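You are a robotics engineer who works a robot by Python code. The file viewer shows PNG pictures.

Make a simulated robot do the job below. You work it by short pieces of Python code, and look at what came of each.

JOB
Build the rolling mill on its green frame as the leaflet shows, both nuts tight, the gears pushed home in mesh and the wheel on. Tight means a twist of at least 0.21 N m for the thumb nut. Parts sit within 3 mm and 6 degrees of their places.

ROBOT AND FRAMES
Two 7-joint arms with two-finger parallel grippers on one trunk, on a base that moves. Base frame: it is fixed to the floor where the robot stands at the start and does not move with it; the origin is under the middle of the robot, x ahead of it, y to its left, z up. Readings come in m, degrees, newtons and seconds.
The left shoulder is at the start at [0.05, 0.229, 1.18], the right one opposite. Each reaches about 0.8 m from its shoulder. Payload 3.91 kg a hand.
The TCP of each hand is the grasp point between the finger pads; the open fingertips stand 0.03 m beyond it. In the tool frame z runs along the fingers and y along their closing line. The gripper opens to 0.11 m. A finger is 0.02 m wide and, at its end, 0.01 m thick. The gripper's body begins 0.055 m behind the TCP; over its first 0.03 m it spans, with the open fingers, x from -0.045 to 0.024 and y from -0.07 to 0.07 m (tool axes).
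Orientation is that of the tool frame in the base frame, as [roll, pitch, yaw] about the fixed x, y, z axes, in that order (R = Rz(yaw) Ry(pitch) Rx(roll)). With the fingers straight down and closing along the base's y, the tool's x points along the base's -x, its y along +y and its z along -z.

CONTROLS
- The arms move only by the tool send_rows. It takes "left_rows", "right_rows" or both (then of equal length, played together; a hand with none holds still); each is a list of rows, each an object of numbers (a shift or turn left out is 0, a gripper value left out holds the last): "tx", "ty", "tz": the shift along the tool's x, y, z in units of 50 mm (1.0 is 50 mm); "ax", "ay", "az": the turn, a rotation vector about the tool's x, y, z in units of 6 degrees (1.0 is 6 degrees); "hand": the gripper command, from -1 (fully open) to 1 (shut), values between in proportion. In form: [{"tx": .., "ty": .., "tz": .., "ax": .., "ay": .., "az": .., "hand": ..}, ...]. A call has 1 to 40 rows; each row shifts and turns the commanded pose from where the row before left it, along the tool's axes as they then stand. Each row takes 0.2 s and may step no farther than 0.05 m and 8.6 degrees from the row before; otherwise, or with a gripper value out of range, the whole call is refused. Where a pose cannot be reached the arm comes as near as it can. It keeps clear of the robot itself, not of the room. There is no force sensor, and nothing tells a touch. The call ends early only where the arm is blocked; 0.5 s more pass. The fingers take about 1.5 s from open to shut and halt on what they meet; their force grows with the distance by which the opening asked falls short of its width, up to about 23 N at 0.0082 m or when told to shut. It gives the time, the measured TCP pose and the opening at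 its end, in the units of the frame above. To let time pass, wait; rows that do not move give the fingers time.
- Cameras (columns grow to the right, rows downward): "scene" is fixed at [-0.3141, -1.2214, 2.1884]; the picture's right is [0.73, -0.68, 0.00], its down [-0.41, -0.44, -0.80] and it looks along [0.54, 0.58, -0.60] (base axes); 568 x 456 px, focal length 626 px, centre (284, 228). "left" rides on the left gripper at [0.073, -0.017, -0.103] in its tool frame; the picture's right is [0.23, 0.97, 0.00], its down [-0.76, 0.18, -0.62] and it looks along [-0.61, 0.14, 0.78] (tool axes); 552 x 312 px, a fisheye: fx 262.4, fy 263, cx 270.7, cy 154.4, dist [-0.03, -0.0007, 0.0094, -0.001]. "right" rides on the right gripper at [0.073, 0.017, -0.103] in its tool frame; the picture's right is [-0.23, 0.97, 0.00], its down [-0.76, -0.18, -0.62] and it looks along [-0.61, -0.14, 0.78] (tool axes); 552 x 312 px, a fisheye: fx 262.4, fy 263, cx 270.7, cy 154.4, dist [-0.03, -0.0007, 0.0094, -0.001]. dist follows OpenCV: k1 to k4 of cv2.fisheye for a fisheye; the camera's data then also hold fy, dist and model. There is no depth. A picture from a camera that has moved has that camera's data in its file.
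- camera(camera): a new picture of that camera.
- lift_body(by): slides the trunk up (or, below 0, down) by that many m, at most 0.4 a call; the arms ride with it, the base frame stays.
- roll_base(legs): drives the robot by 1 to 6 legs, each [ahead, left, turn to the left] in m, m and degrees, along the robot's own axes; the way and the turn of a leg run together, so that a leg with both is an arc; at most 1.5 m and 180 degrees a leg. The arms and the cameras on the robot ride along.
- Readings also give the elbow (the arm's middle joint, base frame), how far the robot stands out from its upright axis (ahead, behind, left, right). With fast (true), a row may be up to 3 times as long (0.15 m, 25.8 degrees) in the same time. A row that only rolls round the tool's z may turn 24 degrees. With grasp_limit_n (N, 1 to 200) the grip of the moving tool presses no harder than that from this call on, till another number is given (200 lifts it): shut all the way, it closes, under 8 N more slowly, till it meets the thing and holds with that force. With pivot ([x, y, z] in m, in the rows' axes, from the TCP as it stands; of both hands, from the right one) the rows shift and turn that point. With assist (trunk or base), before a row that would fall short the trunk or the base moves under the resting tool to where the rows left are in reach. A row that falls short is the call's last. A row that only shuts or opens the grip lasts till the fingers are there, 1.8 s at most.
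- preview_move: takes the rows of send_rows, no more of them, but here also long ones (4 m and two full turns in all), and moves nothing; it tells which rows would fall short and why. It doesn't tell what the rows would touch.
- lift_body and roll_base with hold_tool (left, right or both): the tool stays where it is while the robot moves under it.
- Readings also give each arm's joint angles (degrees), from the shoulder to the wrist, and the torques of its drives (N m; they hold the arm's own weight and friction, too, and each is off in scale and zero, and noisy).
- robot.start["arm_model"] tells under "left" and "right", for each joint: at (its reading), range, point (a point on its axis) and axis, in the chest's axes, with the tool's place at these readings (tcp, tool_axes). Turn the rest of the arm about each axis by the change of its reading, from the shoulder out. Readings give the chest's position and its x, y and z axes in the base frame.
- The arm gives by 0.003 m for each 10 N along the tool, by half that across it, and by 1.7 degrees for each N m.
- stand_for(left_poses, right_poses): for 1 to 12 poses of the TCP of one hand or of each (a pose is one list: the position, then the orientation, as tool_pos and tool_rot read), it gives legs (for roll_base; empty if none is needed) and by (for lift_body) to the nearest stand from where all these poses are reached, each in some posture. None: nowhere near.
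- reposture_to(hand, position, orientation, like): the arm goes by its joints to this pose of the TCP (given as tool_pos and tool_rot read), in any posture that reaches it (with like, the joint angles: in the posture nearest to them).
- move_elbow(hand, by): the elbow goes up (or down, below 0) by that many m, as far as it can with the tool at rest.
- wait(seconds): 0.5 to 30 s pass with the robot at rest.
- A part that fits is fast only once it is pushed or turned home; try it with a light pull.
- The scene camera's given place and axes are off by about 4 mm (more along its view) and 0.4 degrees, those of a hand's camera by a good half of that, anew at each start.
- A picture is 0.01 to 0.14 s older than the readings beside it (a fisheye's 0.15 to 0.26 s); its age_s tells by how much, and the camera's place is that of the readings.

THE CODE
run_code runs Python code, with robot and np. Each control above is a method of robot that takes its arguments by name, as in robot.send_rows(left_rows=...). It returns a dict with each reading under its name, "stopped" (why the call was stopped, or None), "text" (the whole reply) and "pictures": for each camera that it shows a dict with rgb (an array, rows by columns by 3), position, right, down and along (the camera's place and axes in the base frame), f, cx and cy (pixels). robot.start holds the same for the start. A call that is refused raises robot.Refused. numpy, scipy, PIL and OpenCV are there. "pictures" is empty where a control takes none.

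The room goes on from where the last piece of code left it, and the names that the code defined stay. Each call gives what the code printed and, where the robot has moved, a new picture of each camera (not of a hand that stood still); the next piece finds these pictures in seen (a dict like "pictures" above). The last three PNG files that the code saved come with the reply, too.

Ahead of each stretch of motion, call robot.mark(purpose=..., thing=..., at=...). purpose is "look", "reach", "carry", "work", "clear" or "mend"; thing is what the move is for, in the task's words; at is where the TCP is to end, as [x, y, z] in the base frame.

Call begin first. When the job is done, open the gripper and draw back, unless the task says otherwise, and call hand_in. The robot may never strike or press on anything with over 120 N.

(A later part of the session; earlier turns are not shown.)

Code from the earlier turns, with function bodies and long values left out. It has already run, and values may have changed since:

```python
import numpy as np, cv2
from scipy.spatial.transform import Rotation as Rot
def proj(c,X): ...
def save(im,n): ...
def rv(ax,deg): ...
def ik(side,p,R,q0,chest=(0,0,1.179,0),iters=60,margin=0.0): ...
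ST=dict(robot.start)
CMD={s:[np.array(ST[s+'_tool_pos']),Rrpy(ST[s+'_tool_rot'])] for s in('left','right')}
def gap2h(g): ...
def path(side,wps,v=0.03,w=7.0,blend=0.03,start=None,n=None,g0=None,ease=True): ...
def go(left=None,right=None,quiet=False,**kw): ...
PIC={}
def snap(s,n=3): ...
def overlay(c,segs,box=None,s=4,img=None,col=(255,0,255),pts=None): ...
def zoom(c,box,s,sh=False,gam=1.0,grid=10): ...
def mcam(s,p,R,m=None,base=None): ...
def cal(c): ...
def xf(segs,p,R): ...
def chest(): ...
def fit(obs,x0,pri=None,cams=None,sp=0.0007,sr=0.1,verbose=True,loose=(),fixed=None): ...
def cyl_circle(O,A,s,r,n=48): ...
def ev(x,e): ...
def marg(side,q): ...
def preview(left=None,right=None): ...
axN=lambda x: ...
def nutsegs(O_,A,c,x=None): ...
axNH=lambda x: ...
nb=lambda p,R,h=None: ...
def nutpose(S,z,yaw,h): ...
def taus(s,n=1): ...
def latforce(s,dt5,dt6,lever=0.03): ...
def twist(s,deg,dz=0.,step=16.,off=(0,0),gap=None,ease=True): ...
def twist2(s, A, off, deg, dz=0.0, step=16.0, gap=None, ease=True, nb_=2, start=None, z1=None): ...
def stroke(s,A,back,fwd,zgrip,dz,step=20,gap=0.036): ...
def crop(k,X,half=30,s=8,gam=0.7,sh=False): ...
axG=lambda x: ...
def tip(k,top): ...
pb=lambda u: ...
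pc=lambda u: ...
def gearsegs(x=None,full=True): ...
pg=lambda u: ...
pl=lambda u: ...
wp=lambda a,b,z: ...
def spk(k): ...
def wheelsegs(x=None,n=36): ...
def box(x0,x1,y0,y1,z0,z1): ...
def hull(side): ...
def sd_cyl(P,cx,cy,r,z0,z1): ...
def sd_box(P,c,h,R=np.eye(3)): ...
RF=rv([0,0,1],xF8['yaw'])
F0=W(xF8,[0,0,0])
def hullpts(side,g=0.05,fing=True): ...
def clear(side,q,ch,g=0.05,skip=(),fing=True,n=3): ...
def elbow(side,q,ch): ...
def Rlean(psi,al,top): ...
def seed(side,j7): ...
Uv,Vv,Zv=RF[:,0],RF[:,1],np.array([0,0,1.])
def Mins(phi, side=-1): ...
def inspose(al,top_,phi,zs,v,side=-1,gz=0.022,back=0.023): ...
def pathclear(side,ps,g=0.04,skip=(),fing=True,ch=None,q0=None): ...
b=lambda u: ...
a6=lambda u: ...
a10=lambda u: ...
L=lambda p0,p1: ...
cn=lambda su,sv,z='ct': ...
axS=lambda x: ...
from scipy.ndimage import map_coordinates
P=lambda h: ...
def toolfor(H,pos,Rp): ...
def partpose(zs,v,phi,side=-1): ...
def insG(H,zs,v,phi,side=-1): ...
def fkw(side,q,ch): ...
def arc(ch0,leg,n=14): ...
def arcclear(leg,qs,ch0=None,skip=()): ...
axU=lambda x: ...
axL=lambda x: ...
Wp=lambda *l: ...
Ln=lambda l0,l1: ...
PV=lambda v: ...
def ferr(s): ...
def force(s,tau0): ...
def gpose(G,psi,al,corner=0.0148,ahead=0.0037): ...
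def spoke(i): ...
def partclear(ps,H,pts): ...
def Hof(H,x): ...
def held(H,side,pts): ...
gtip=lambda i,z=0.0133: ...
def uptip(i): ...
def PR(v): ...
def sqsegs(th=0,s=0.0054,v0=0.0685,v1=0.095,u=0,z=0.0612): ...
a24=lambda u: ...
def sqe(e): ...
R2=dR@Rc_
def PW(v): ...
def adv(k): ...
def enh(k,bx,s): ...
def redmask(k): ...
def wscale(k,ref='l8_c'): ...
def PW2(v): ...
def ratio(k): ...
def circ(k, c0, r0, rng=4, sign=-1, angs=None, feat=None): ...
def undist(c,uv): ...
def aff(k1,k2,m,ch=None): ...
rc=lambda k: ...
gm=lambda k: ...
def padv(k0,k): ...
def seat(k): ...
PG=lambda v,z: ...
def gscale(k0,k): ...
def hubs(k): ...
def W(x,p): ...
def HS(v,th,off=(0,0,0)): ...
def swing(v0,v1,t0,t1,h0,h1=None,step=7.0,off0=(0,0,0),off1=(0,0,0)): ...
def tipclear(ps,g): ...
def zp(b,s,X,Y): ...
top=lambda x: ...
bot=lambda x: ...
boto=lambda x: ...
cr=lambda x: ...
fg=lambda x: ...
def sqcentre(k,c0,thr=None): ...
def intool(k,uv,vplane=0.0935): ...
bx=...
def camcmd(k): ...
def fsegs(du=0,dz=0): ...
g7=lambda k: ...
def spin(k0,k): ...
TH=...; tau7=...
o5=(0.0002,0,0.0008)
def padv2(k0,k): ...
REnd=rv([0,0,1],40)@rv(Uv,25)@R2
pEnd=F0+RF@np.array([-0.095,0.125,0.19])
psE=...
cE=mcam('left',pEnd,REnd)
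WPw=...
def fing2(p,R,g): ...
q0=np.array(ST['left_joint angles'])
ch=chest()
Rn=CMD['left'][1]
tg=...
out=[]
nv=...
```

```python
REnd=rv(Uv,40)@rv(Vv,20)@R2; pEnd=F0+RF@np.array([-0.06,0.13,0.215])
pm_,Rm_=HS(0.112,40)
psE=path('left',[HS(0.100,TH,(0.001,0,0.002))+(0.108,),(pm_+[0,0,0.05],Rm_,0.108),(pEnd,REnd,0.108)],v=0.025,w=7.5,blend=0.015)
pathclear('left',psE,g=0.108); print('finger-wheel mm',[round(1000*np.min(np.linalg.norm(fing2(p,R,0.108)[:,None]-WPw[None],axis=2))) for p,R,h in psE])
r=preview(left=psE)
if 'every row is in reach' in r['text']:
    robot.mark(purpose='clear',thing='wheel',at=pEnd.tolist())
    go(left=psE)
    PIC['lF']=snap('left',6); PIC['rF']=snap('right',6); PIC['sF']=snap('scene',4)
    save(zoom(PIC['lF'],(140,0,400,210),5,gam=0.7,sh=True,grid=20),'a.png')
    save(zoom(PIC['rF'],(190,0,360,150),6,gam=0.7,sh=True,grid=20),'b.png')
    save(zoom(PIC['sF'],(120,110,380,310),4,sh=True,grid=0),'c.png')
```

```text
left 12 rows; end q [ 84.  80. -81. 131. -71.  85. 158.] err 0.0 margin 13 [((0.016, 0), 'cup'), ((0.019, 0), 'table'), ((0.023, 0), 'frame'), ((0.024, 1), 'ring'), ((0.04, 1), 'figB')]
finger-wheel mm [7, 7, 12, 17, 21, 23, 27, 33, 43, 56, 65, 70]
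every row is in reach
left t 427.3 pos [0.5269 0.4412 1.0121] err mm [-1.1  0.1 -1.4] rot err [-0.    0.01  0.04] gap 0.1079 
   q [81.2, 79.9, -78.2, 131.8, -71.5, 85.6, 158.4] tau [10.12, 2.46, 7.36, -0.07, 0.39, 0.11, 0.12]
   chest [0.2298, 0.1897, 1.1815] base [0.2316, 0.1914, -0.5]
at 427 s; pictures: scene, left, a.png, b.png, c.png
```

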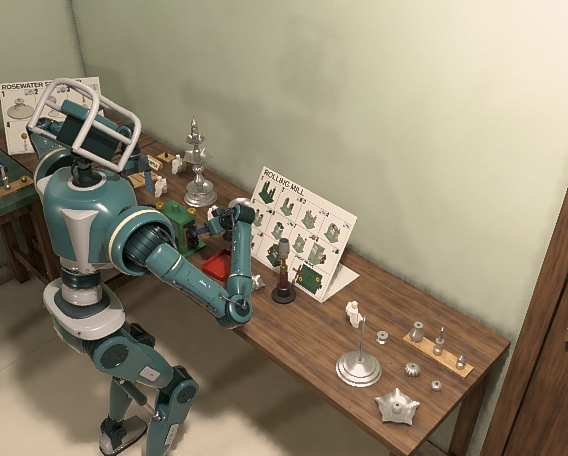

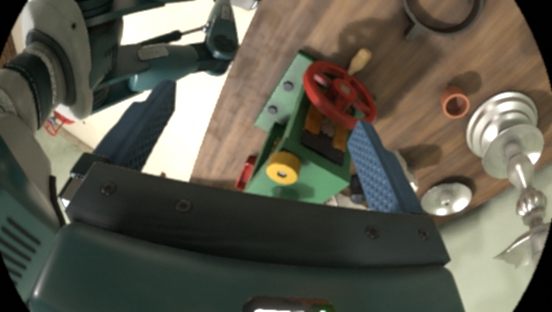

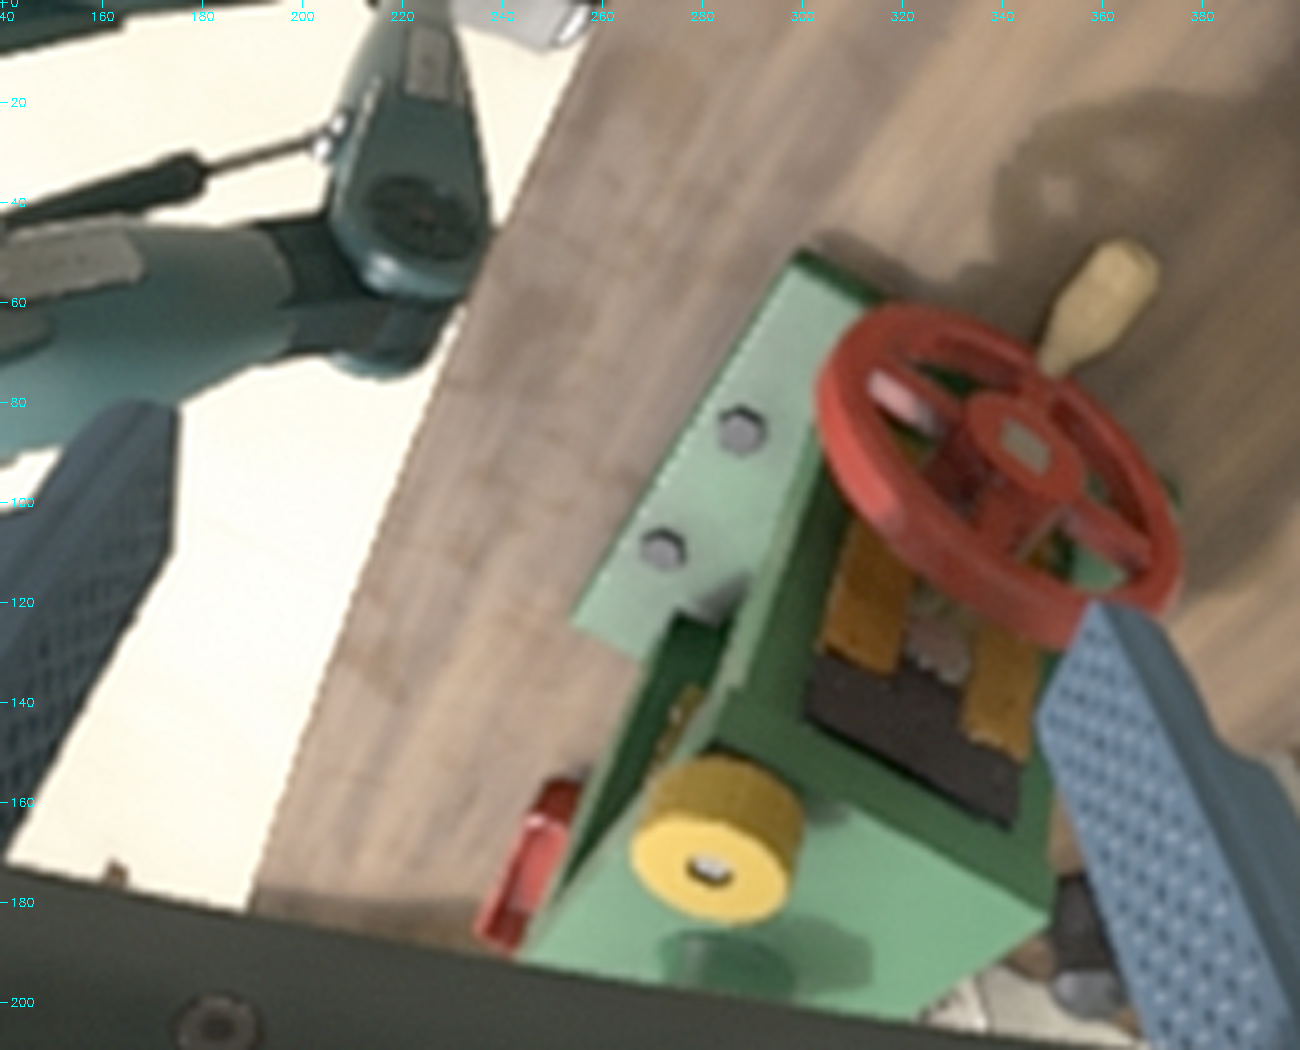

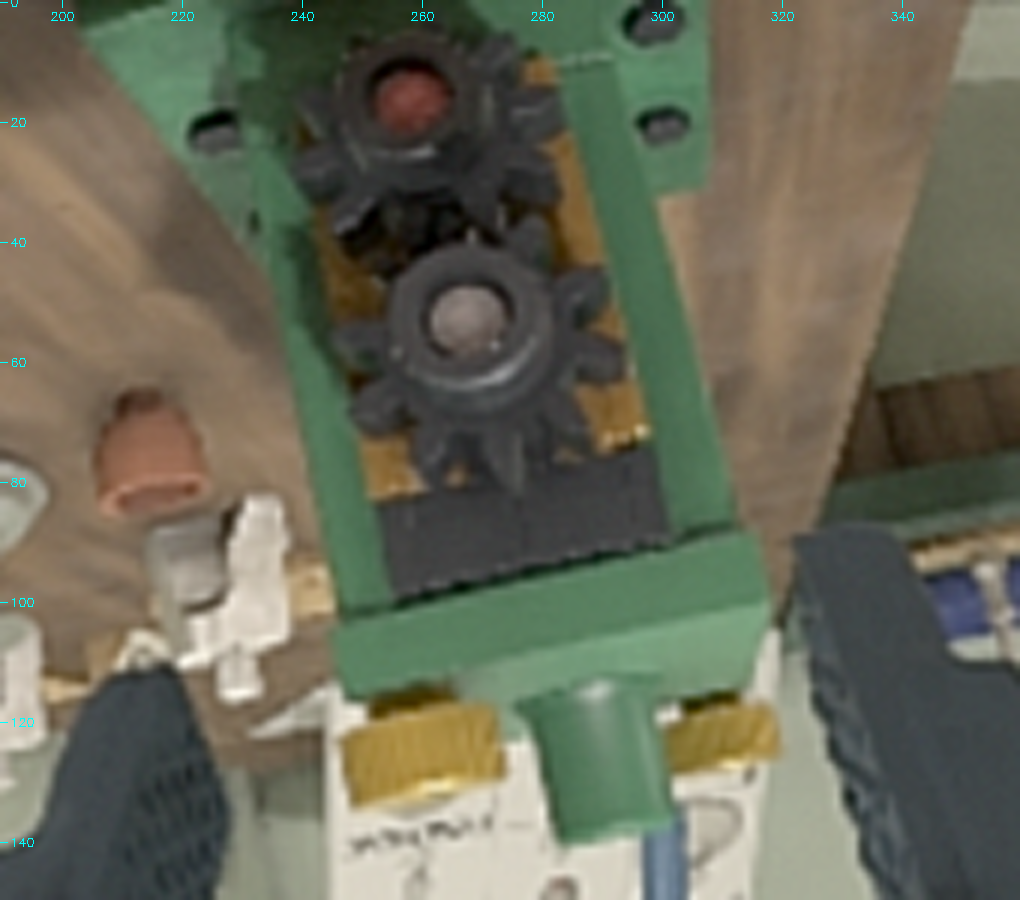

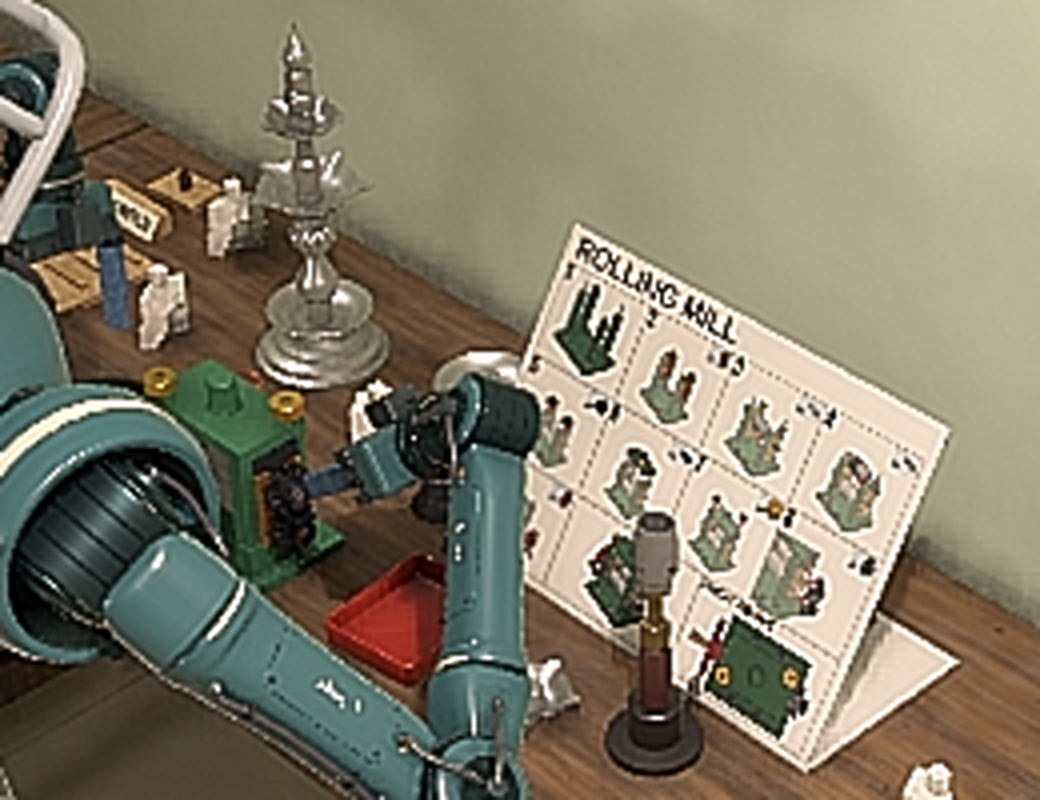

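```python
CF={'lF':cal(PIC['lF']),'lB_g':cal(PIC['lB_g']),'rF':cal(PIC['rF'])}
def wsegs(v0,ph):
    M=rv(Vv,ph); O_=F0+RF@np.array([0,0,0.0612]); S=[cyl_circle(O_,Vv,v0+0.0253,0.015),cyl_circle(O_,Vv,v0+0.0226,0.040),cyl_circle(O_,Vv,v0,0.015)]
    sq=np.array([[a*0.0055,v0+0.0258,b*0.0055] for a,b in((1,1),(1,-1),(-1,-1),(-1,1),(1,1))]); S.append(O_+sq@(M@RF).T)
    S.append(O_+np.array([[0,v0+0.022,-0.0396],[0,v0+0.061,-0.0396]])@(M@RF).T)
    for a,b in((1,0),(0,1)): S.append(O_+np.array([[-a*0.04,v0+0.0216,-b*0.04],[a*0.04,v0+0.0216,b*0.04]])@(M@RF).T)
    return S
plate=xf(box(-0.0586,0.0586,-0.0728,0.0728,0,0.014),F0,RF)
save(overlay(CF['lF'],fsegs()+plate+wsegs(0.067,3),(245,40,385,180),8,img=zoom(PIC['lF'],(0,0,552,312),1,gam=0.7,grid=0,sh=True)),'a.png')
save(overlay(CF['lB_g'],fsegs()+wsegs(0.067,3),(140,0,400,200),5,img=zoom(PIC['lB_g'],(0,0,552,312),1,gam=0.55,grid=0)),'b.png')
```

```text
at 427 s; pictures: a.png, b.png
```

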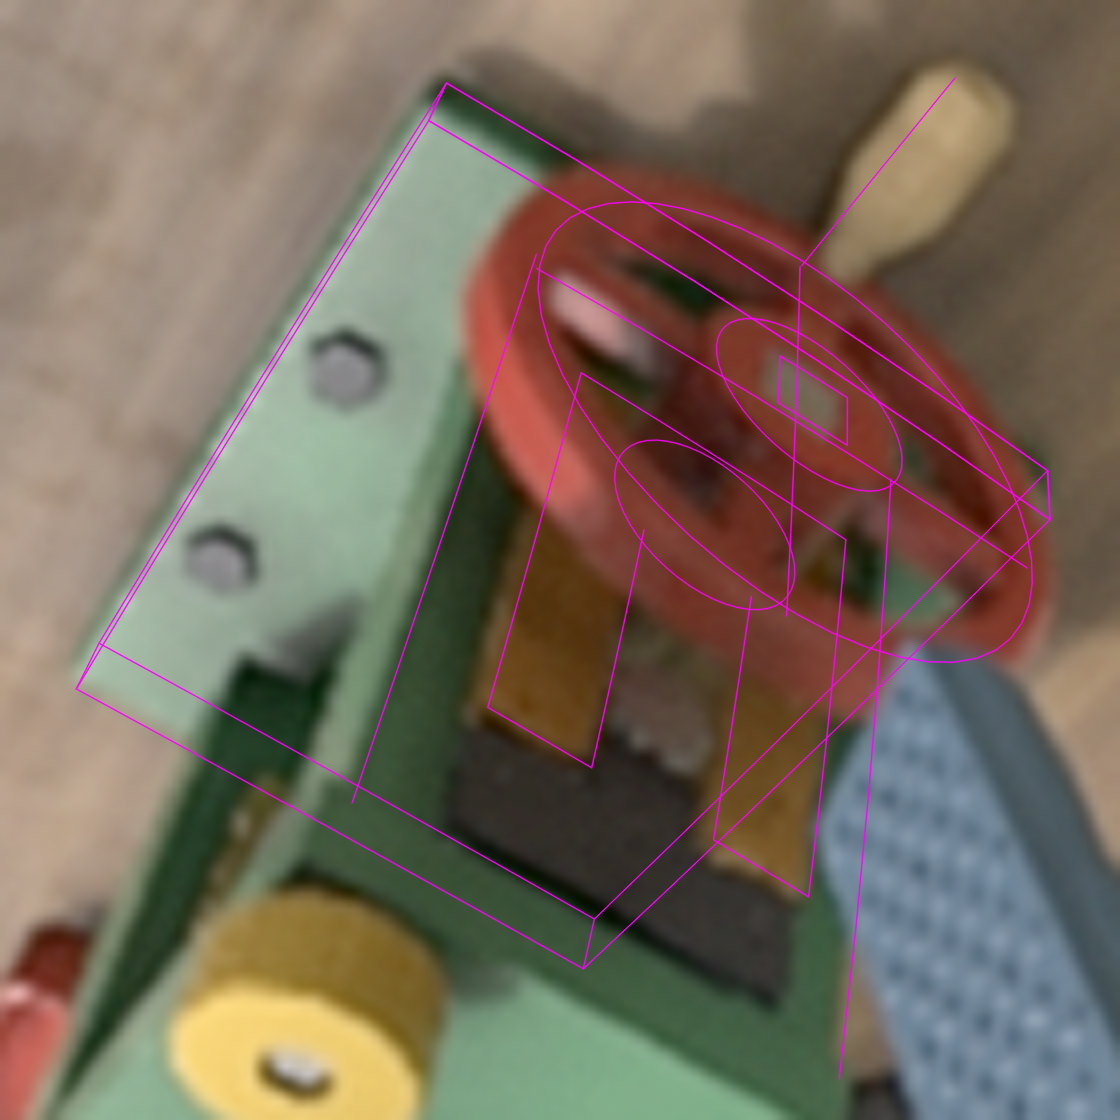

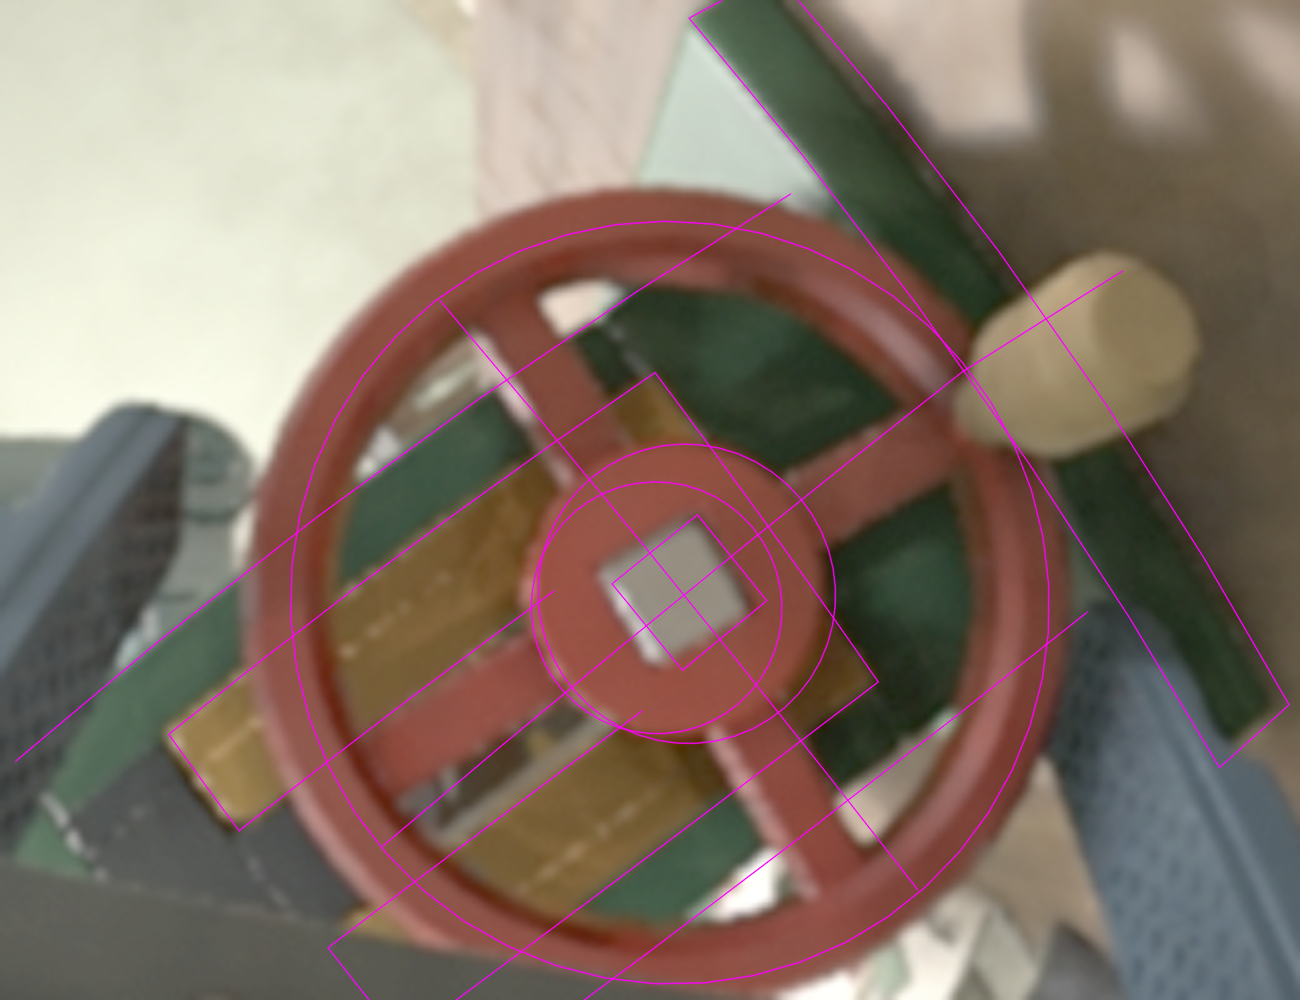

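```python
Fp=lambda u,v,z:(lambda x:F0+RF@np.array([ev(x,u),ev(x,v),ev(x,z)]))
def Wq(a,dv,b): return lambda x:F0+RF@np.array([x['u'],0,x['z']])+rv(Vv,x['ph'])@RF@np.array([ev(x,a),x['v']+ev(x,dv),ev(x,b)])
Bq=lambda X,Y:zp((140,0),5,X,Y); Aq=lambda X,Y:zp((245,40),8,X,Y)
obs=[('lB_g',Wq(0,'ht','-rh'),Bq(1145,330)),('lB_g',Wq(0,0.0258,0),Bq(675,592)),
 ('lB_g',Wq('-ri',0.0216,0),Bq(508,312),1.0),('lB_g',Wq('ri',0.0216,0),Bq(848,868),1.0),('lB_g',Wq(0,0.0216,'ri'),Bq(385,765),1.0),('lB_g',Wq(0,0.0216,'-ri'),Bq(935,445),1.0),
 ('lB_g',Fp(-0.0232,'vb',0.0445),Bq(655,378)),('lB_g',Fp(0.0232,'vb',0.0445),Bq(872,680)),('lB_g',Fp(-0.0232,'vb',0.1172),Bq(165,735)),('lB_g',Fp(-0.0088,'vb',0.1172),Bq(232,825)),
 ('lB_g',lambda x:np.linspace(F0+RF@np.array([-0.07,0.0728,0.014]),F0+RF@np.array([0.07,0.0728,0.014]),30),Bq(700,42)),('lB_g',lambda x:np.linspace(F0+RF@np.array([-0.07,0.0728,0.014]),F0+RF@np.array([0.07,0.0728,0.014]),30),Bq(812,185)),('lB_g',Fp(0.0586,0.0728,0.014),Bq(1222,745),1.5),
 ('lF',Wq(0,0.0258,0),Aq(800,392)),('lF',Wq(0,'ht','-rh'),Aq(975,105),1.2),
 ('lF',Fp(-0.0586,0.0728,0.014),Aq(418,108)),('lF',Fp(-0.0586,-0.0728,0.014),Aq(73,680)),('lF',Fp(-0.0232,'vb',0.1172),Aq(472,722),1.0),('lF',Fp(0.0232,'vb',0.1172),Aq(800,897),1.0),('lF',Fp(0.0088,'vb',0.1172),Aq(705,845),1.0)]
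xE,_=fit(obs,dict(u=0.,z=0.0612,v=0.067,ph=-3.,ht=0.061,rh=0.0396,ri=0.0362,vb=0.0666),pri=dict(u=0.0007,z=0.0008,ht=0.002,rh=0.001,ri=0.001,vb=0.0008),cams=CF,sp=0.0015,sr=0.25)
```

```text
u -0.0004±0.0003, z 0.0614±0.0003, v 0.0663±0.0010, ph -5.5783±0.4037, ht 0.0606±0.0012, rh 0.0400±0.0007, ri 0.0343±0.0004, vb 0.0661±0.0006
res rms 1.1 big [('lB_g', (309.2, 173.2), np.float64(-2.5)), ('lB_g', (270.6, 75.2), np.float64(-2.3)), ('lB_g', (384.0, 148.6), np.float64(2.9)), ('lF', (303.5625, 129.8125), np.float64(-2.1))]
   [('lB_g', [0.4, 0.9, -0.2], [0.1, -0.01, -0.05]), ('lF', [0.8, 0.2, -1.0], [-0.15, -0.13, 0.05])]
at 427 s; pictures: none, as the robot has not moved
```

```python
xE,CF2=fit(obs,dict(u=0.,z=0.0612,v=0.067,ph=-3.,ht=0.061,rh=0.0396,ri=0.0362,vb=0.0666),pri=dict(u=0.0007,z=0.0008,ht=0.002,rh=0.001,ri=0.001,vb=0.0008),cams=CF,sp=0.0015,sr=0.25,verbose=False)
def rect(c,v,half=0.07,res=0.00015,zc=0.0614):
    n=int(2*half/res); a=(np.arange(n)-n/2+.5)*res; U_,Z_=np.meshgrid(-a,zc-a)
    X=F0+np.stack([U_,np.full_like(U_,v),Z_],-1)@RF.T; uv=proj(c,X).astype(np.float32)
    return cv2.remap(c['rgb'],uv[...,0],uv[...,1],cv2.INTER_CUBIC)
A_=rect(CF2['lB_g'],0.0663+0.0216); B_=rect(CF2['lB_g'],0.0661)
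gm_=lambda im:(255*(im/255.)**0.55).astype(np.uint8)
def gridded(im):
    im=gm_(im).copy()
    for i in range(66,im.shape[0],100): im[i,::4]=(0,255,255); im[::4,i]=(0,255,255)
    return im
save(np.hstack([gridded(A_),gridded(B_)]),'a.png')
redf=lambda im:(im[...,0].astype(float)-im[...,1])/(im[...,0].astype(float)+im[...,1]+12)
Rr=redf(A_); n=Rr.shape[0]; angs=np.arange(0,360,0.1); res_=[]
for r_ in (0.021,0.025,0.029,0.032):
    pr=np.mean([map_coordinates(Rr,[n/2-.5-(r_+d_)/0.00015*np.cos(np.radians(angs)),n/2-.5+(r_+d_)/0.00015*np.sin(np.radians(angs))],order=1) for d_ in(-.001,0,.001)],0)
    row=[]
    for a0 in(0,90,180,270):
        d_=(angs-a0+180)%360-180; m_=np.abs(np.abs(d_)-0)<26; o_=np.argsort(d_[m_]); dd=d_[m_][o_]; pp=pr[m_][o_]
        t=np.percentile(pp,85)*0.78; ins=dd[pp>t]; row.append(round((ins.min()+ins.max())/2,2))
    res_.append(row); print(r_,row,round(np.mean(row),2))
```

```text
0.021 [np.float64(7.9), np.float64(6.75), np.float64(4.05), np.float64(3.75)] 5.61
0.025 [np.float64(7.05), np.float64(7.35), np.float64(4.0), np.float64(3.95)] 5.59
0.029 [np.float64(7.0), np.float64(6.75), np.float64(4.5), np.float64(5.15)] 5.85
0.032 [np.float64(6.8), np.float64(6.3), np.float64(4.4), np.float64(4.8)] 5.58
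at 427 s; pictures: a.png
```

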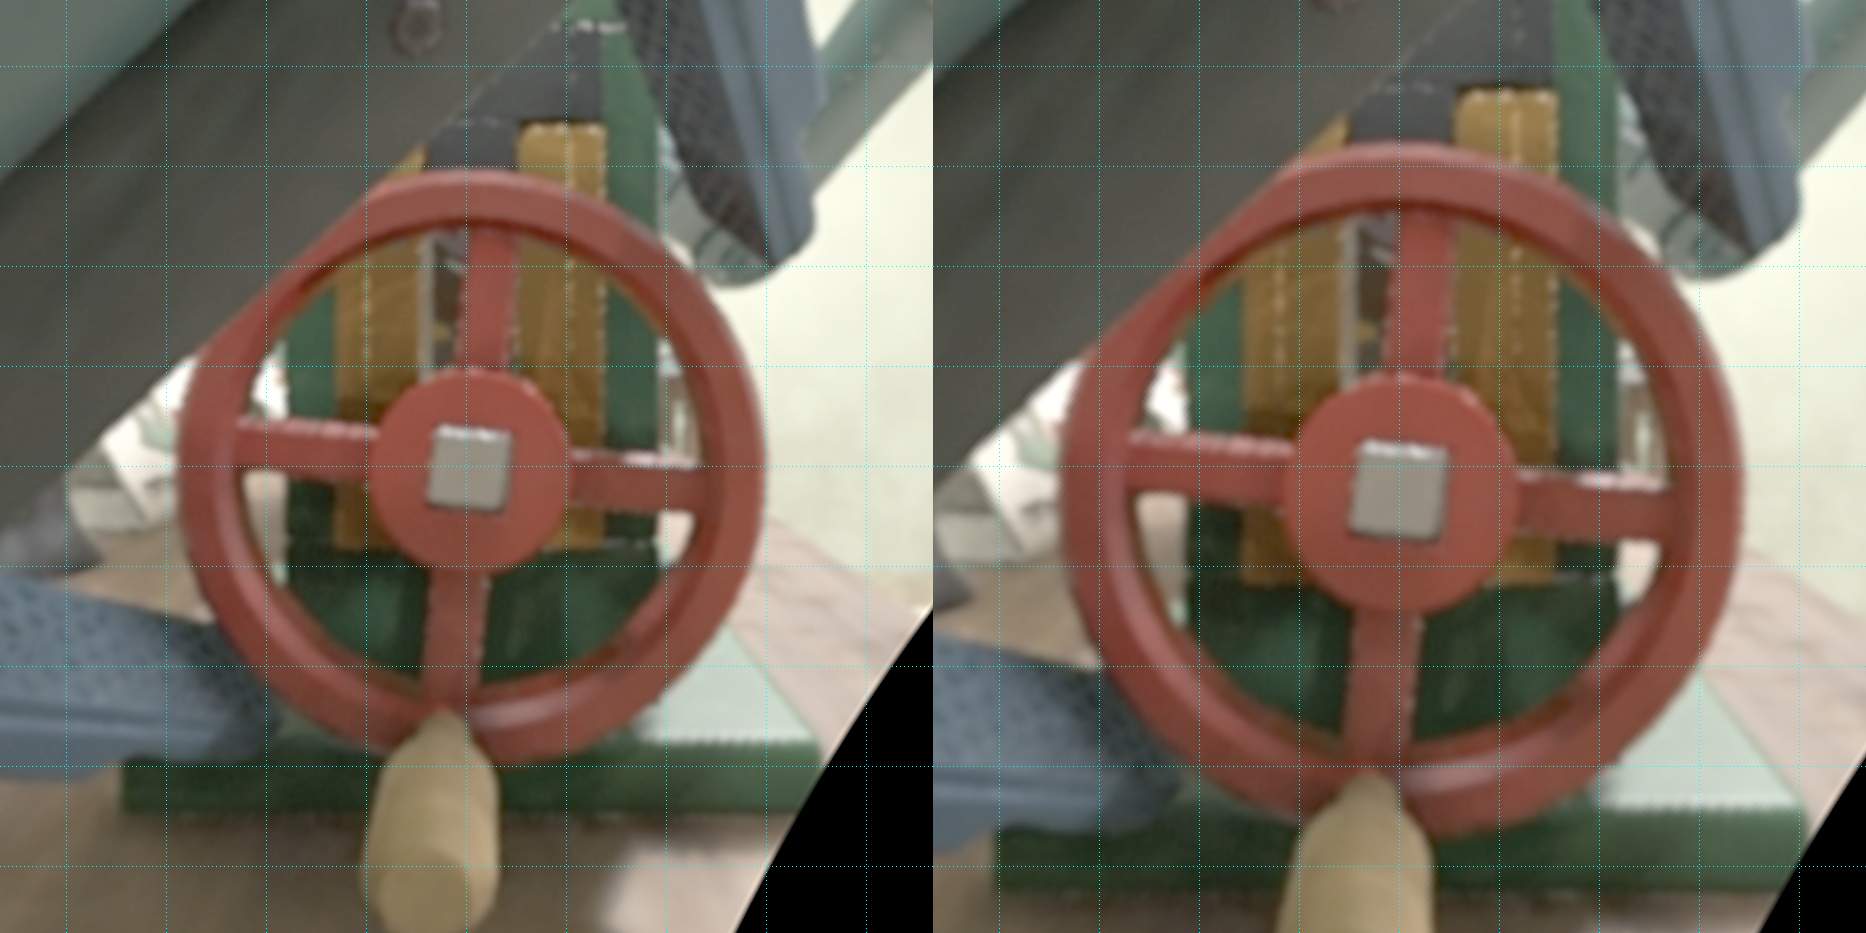

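```python
def rectg(c,v,zc,half=0.05,res=0.00012):
    n=int(2*half/res); a=(np.arange(n)-n/2+.5)*res; U_,Z_=np.meshgrid(a,zc-a)
    X=F0+np.stack([U_,np.full_like(U_,v),Z_],-1)@RF.T; uv=proj(c,X).astype(np.float32)
    im=cv2.remap(c['rgb'],uv[...,0],uv[...,1],cv2.INTER_CUBIC); im=(255*np.clip(im/140.,0,1)**0.6).astype(np.uint8)
    for z_,a0 in((0.101,0),(0.0616,18)):
        for i in range(10):
            t=np.radians(a0+36*i); p0=[(r_*np.sin(t)+0.0005,z_-r_*np.cos(t)) for r_ in(0.014,0.026)]
            cv2.line(im,*[(int(u_/res+n/2),int((zc-z2)/res+n/2)) for u_,z2 in p0],(0,255,255),1,cv2.LINE_AA)
    return im
save(np.hstack([rectg(cal(PIC[k]),-0.0834,0.083) for k in ['r9_a','rF']]),'a.png')
```

```text
at 427 s; pictures: a.png
```

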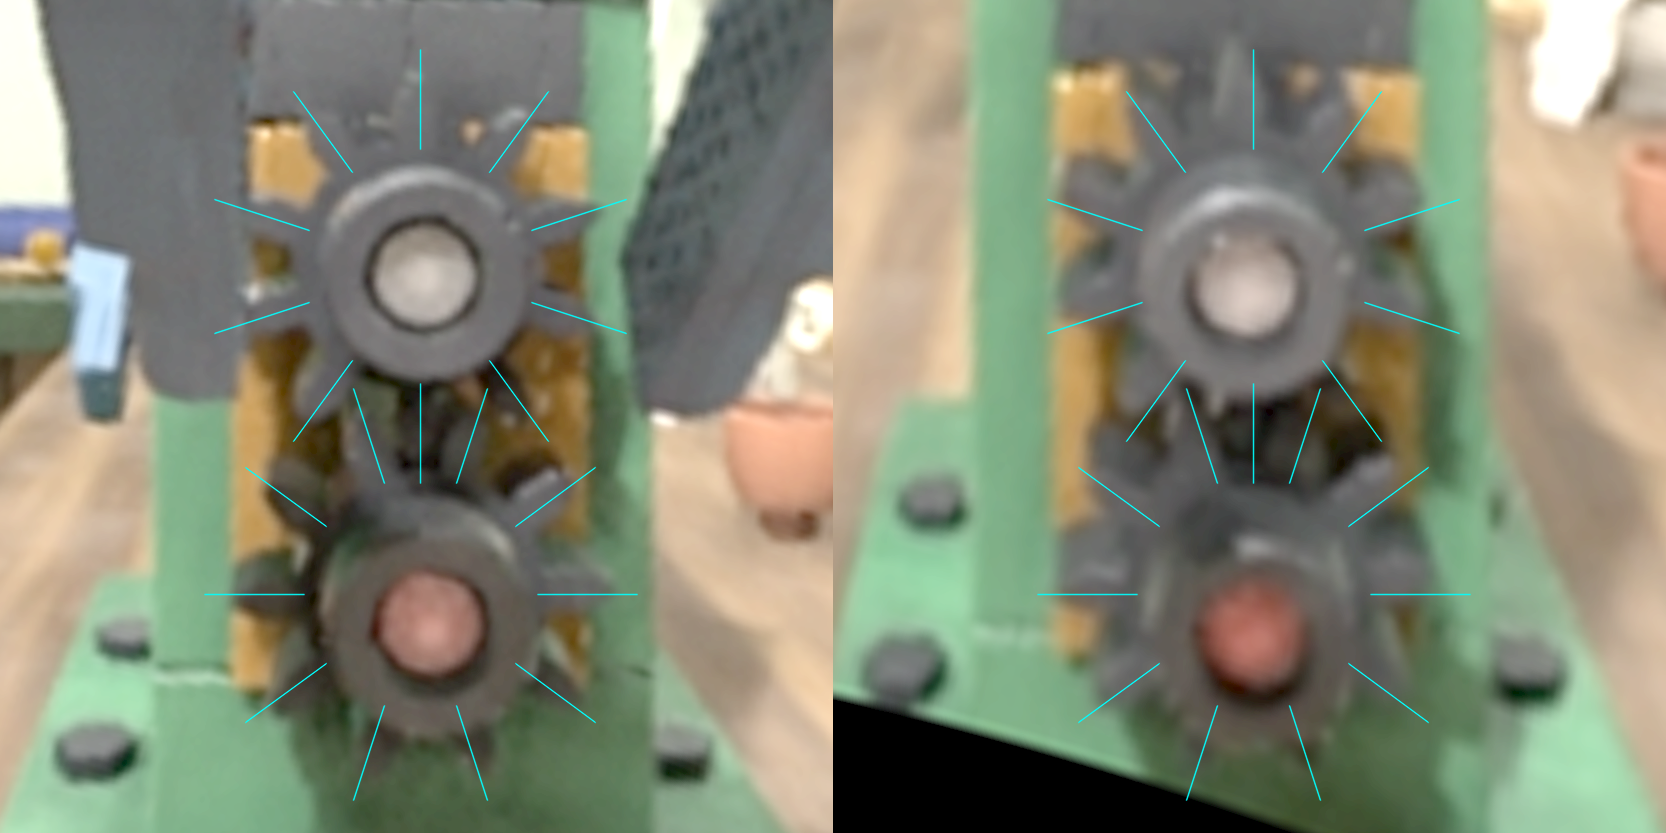

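```python
T3=18
pm_,Rm_=HS(0.108,T3)
ps=path('left',[(pm_+[0,0,0.035],Rm_,0.108),HS(0.092,T3)+(0.106,),HS(0.0685,T3)+(0.102,)],v=0.025,w=7.5,blend=0.015)
pathclear('left',ps,g=0.108); print('finger-wheel mm',[round(1000*np.min(np.linalg.norm(fing2(p,R,0.11*(1-h)/2)[:,None]-WPw[None],axis=2))) for p,R,h in ps])
r=preview(left=ps)
if 'every row is in reach' in r['text']:
    robot.mark(purpose='mend',thing='wheel',at=HS(0.0685,T3)[0].tolist())
    go(left=ps)
    PIC['lC_a']=snap('left',3); s_=sqcentre('lC_a',(270,118)); print(s_,intool('lC_a',s_[0]))
    PIC['rC_a']=snap('right',3)
```

```text
left 10 rows; end q [ 58.  72. -89. 101. -40.  55.  97.] err 0.0 margin 14 [((0.028, 9), 'frame'), ((0.036, 8), 'ring'), ((0.037, 7), 'cup'), ((0.046, 8), 'table'), ((0.079, 6), 'lamp')]
finger-wheel mm [64, 54, 40, 29, 23, 20, 14, 6, 6, 5]
every row is in reach
left t 430.0 pos [0.5918 0.4162 0.8735] err mm [-1.2 -1.2 -0.6] rot err [-0.4   0.08 -0.18] gap 0.1023 
   q [60.0, 71.5, -92.0, 100.9, -38.8, 54.2, 96.1] tau [11.18, 5.34, 7.84, 2.66, 0.92, 0.29, 0.07]
   chest [0.2298, 0.1899, 1.1805] base [0.2316, 0.1914, -0.5]
(array([268.32617762, 120.80799155]), np.float64(22.93), 32.2) (array([ 4.64, -0.21, 14.09]), array([3.000e-02, 9.350e+01, 6.424e+01]))
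at 430 s; pictures: scene, left
```

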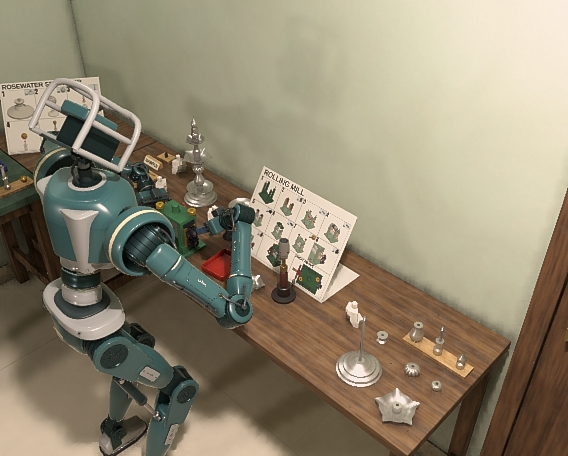

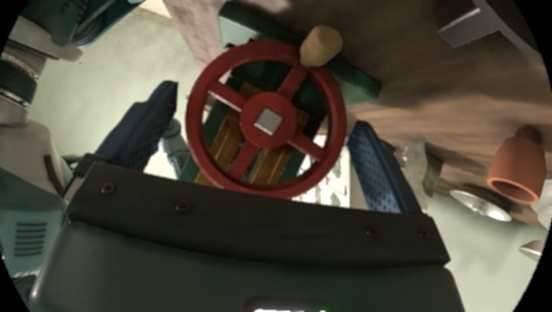

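```python
robot.mark(purpose='work',thing='wheel',at=HS(0.065,T3+4.4)[0].tolist())
go(left=[(*HS(0.0685,T3),1.0),(*HS(0.0665,T3+2.2),1.0),(*HS(0.065,T3+4.4),1.0)])
PIC['lC_b']=snap('left',4); PIC['rC_b']=snap('right',4)
def wangle(k):
    c=cal(PIC[k]); s_=sqcentre(k,(269,119))[0]
    d=undist(c,[s_])[0]; D=d[0]*c['right']+d[1]*c['down']+d[2]*c['along']; t=(0.0925-(c['position']-F0)@Vv)/(D@Vv); X=RF.T@(c['position']+t*D-F0)
    c=dict(c); c['position']=c['position']-RF@np.array([X[0],0,X[2]-0.0614])
    A_=rect(c,0.0885); Rr=redf(A_); n=Rr.shape[0]; res_=[]
    for r_ in (0.021,0.025,0.029):
        pr=np.mean([map_coordinates(Rr,[n/2-.5-(r_+d_)/0.00015*np.cos(np.radians(angs)),n/2-.5+(r_+d_)/0.00015*np.sin(np.radians(angs))],order=1) for d_ in(-.001,0,.001)],0)
        for a0 in(0,90,180,270):
            d_=(angs-a0+180)%360-180; m_=np.abs(d_)<26; dd=d_[m_]; pp=pr[m_]; ins=dd[pp>np.percentile(pp,85)*0.78]; res_.append((ins.min()+ins.max())/2)
    return round(float(np.mean(res_)),2),A_
ims=[]
for k in ['lC_a','lC_b']:
    a_,im=wangle(k); print(k,a_); ims.append(gridded(im))
save(np.hstack(ims),'a.png')
save(np.hstack([rectg(cal(PIC[k]),-0.0834,0.083) for k in ['rC_a','rC_b']]),'b.png')
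```

```text
left t 431.2 pos [0.5937 0.4174 0.8738] err mm [-0.5  3.5  0. ] rot err [-0.15 -0.08 -0.36] gap 0.089 
   q [60.6, 70.1, -92.3, 98.9, -38.2, 57.2, 99.4] tau [11.49, 2.78, 7.77, 3.78, 1.75, 0.2, 0.21]
   chest [0.2308, 0.1907, 1.1807] base [0.2316, 0.1915, -0.5]
lC_a 5.85
lC_b 1.56
at 431 s; pictures: scene, left, a.png, b.png
```

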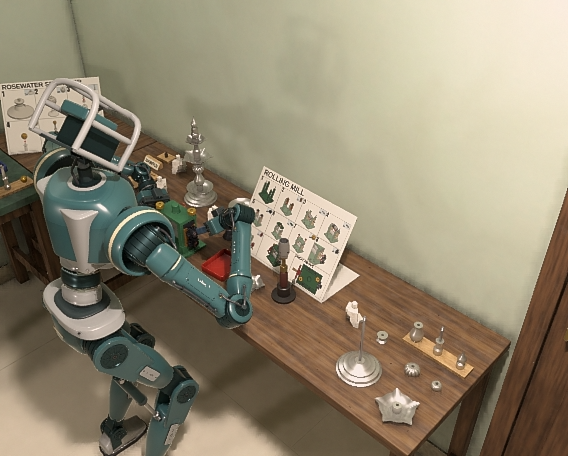

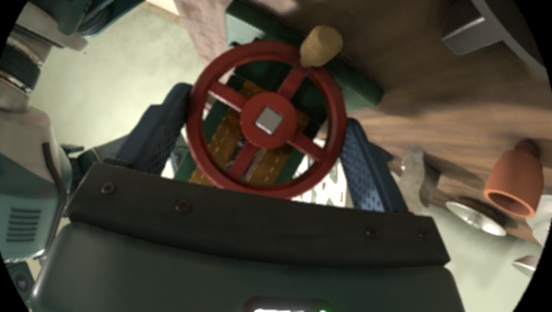

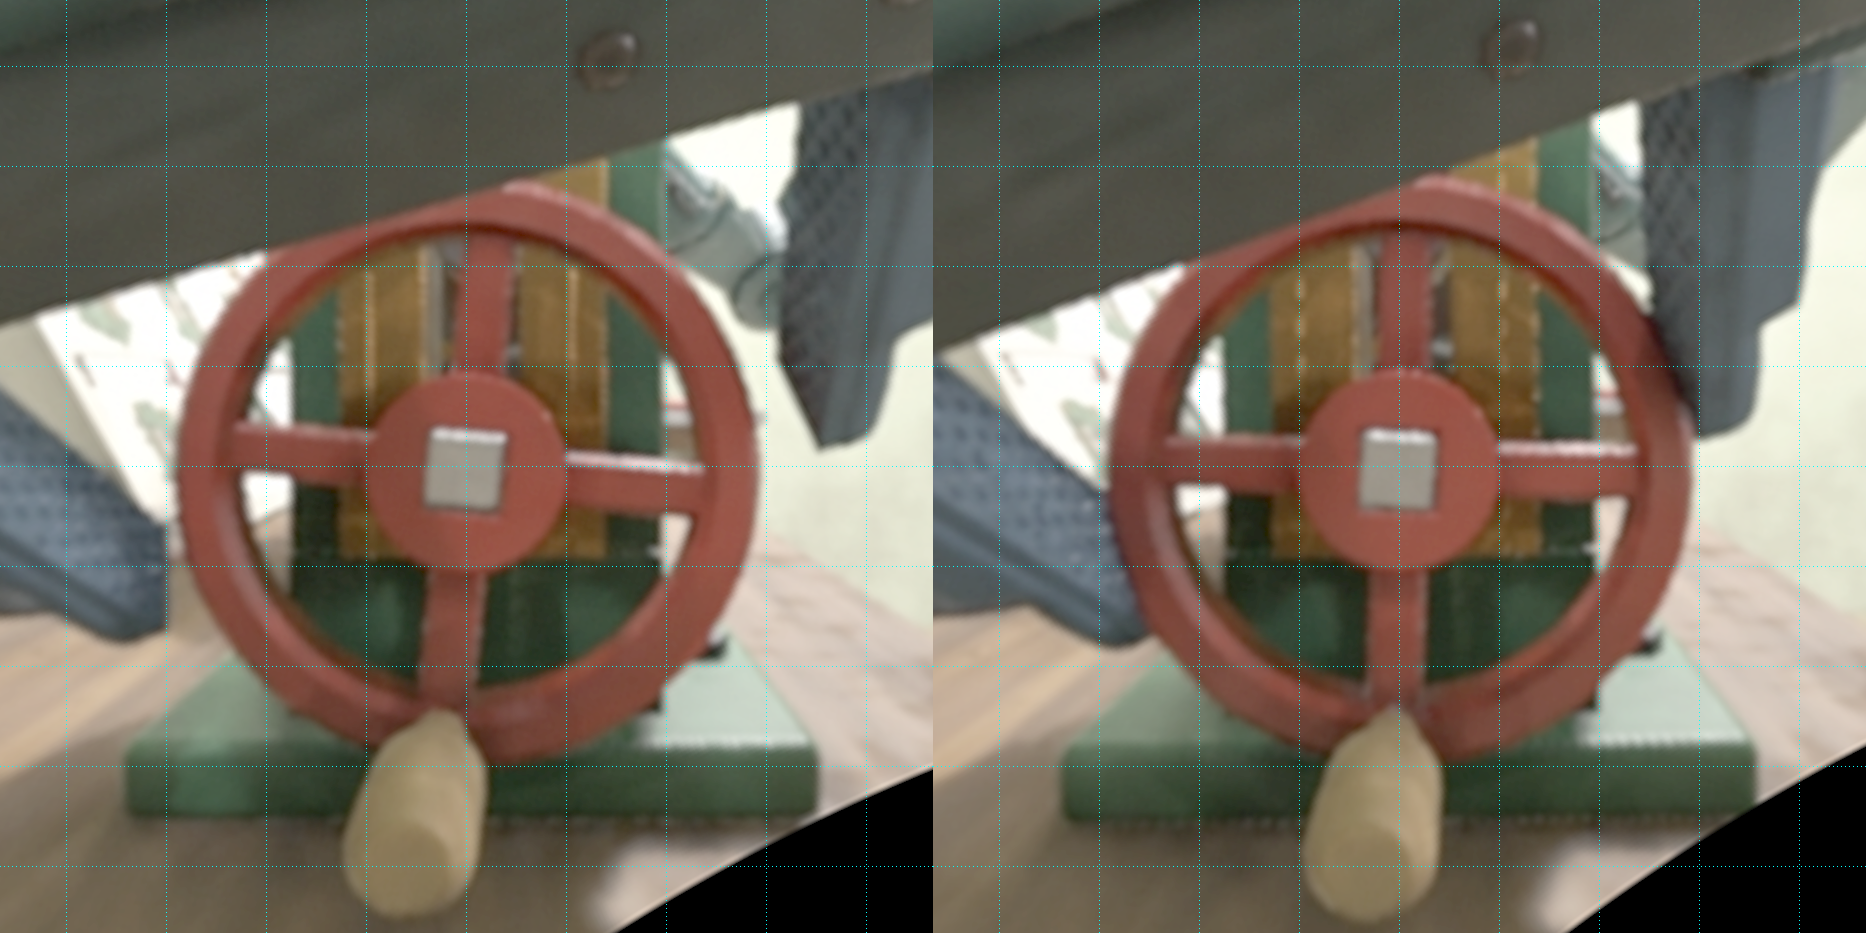

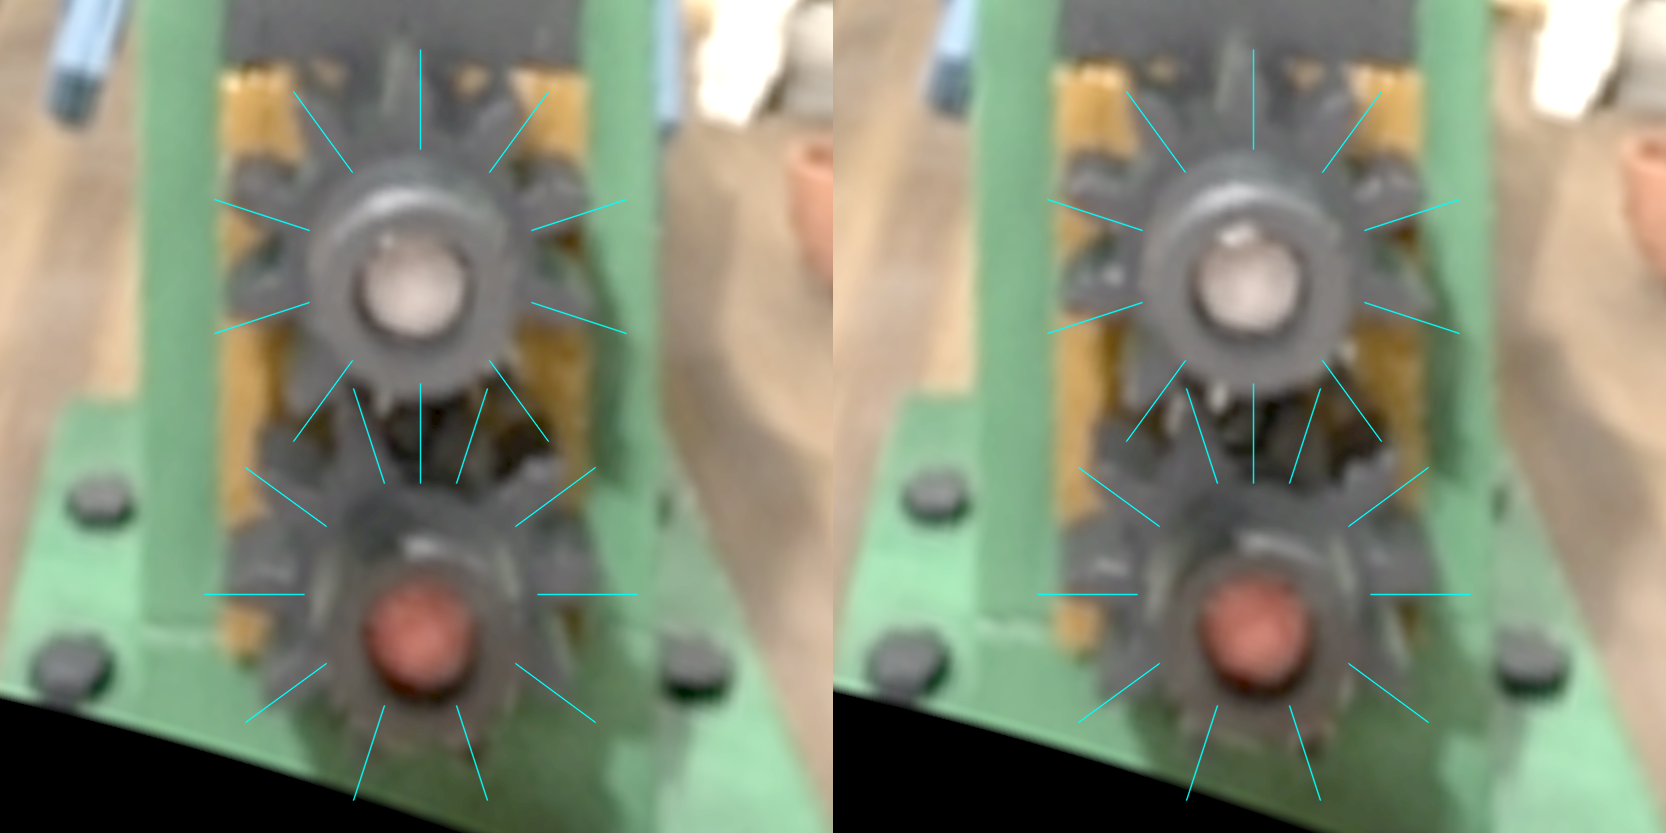

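```python
T4=T3+4.4
pm_,Rm_=HS(0.115,T4); REnd=rv(Uv,20)@Rm_; pEnd=F0+RF@np.array([-0.01,0.155,0.165])
ps=[(*HS(0.067,T4),gap2h(0.108))]+path('left',[HS(0.100,T4)+(0.108,),(pEnd,REnd,0.108)],v=0.025,w=7.5,blend=0.015,start=HS(0.067,T4),g0=gap2h(0.108))
pathclear('left',ps,g=0.108); print('finger-wheel mm',[round(1000*np.min(np.linalg.norm(fing2(p,R,0.108)[:,None]-WPw[None],axis=2))) for p,R,h in ps])
r=preview(left=ps)
if 'every row is in reach' in r['text']:
    robot.mark(purpose='clear',thing='wheel',at=pEnd.tolist())
    go(left=[(CMD['left'][0],CMD['left'][1],gap2h(0.108))],quiet=True)
    PIC['lC_c']=snap('left',2); print('released',wangle('lC_c')[0],ST['left_finger_gap'])
    go(left=ps[1:])
    PIC['lG']=snap('left',6); PIC['rG']=snap('right',6); PIC['sG']=snap('scene',4)
    save(overlay(cal(PIC['lG']),fsegs()+wsegs(0.0665,-2),(180,0,400,200),5,img=zoom(PIC['lG'],(0,0,552,312),1,gam=0.7,grid=0,sh=True)),'a.png')
    save(zoom(PIC['rG'],(190,0,360,150),6,gam=0.7,sh=True,grid=20),'b.png')
    s0=robot.start['pictures']['scene']['rgb']
    save(np.hstack([cv2.resize(a,None,fx=1.5,fy=1.5,interpolation=cv2.INTER_CUBIC) for a in (s0,PIC['sG']['rgb'])]),'c.png')
```

```text
left 9 rows; end q [ 77.  82. -89. 113. -58.  72. 128.] err 0.0 margin 31 [((0.026, 0), 'frame'), ((0.033, 2), 'cup'), ((0.037, 0), 'ring'), ((0.041, 0), 'table'), ((0.077, 3), 'lamp')]
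finger-wheel mm [8, 8, 8, 13, 20, 28, 38, 46, 51]
every row is in reach
released 5.17 0.1079
left t 434.0 pos [0.576  0.4678 0.9629] err mm [-0.4 -1.2 -0.6] rot err [ 0.01 -0.07 -0.23] gap 0.1079 
   q [75.3, 81.9, -87.1, 113.1, -57.8, 71.9, 128.1] tau [10.56, 3.62, 8.61, 1.01, 1.05, 0.07, 0.03]
   chest [0.2302, 0.1898, 1.1804] base [0.2316, 0.1914, -0.5]
at 434 s; pictures: scene, left, a.png, b.png, c.png
```

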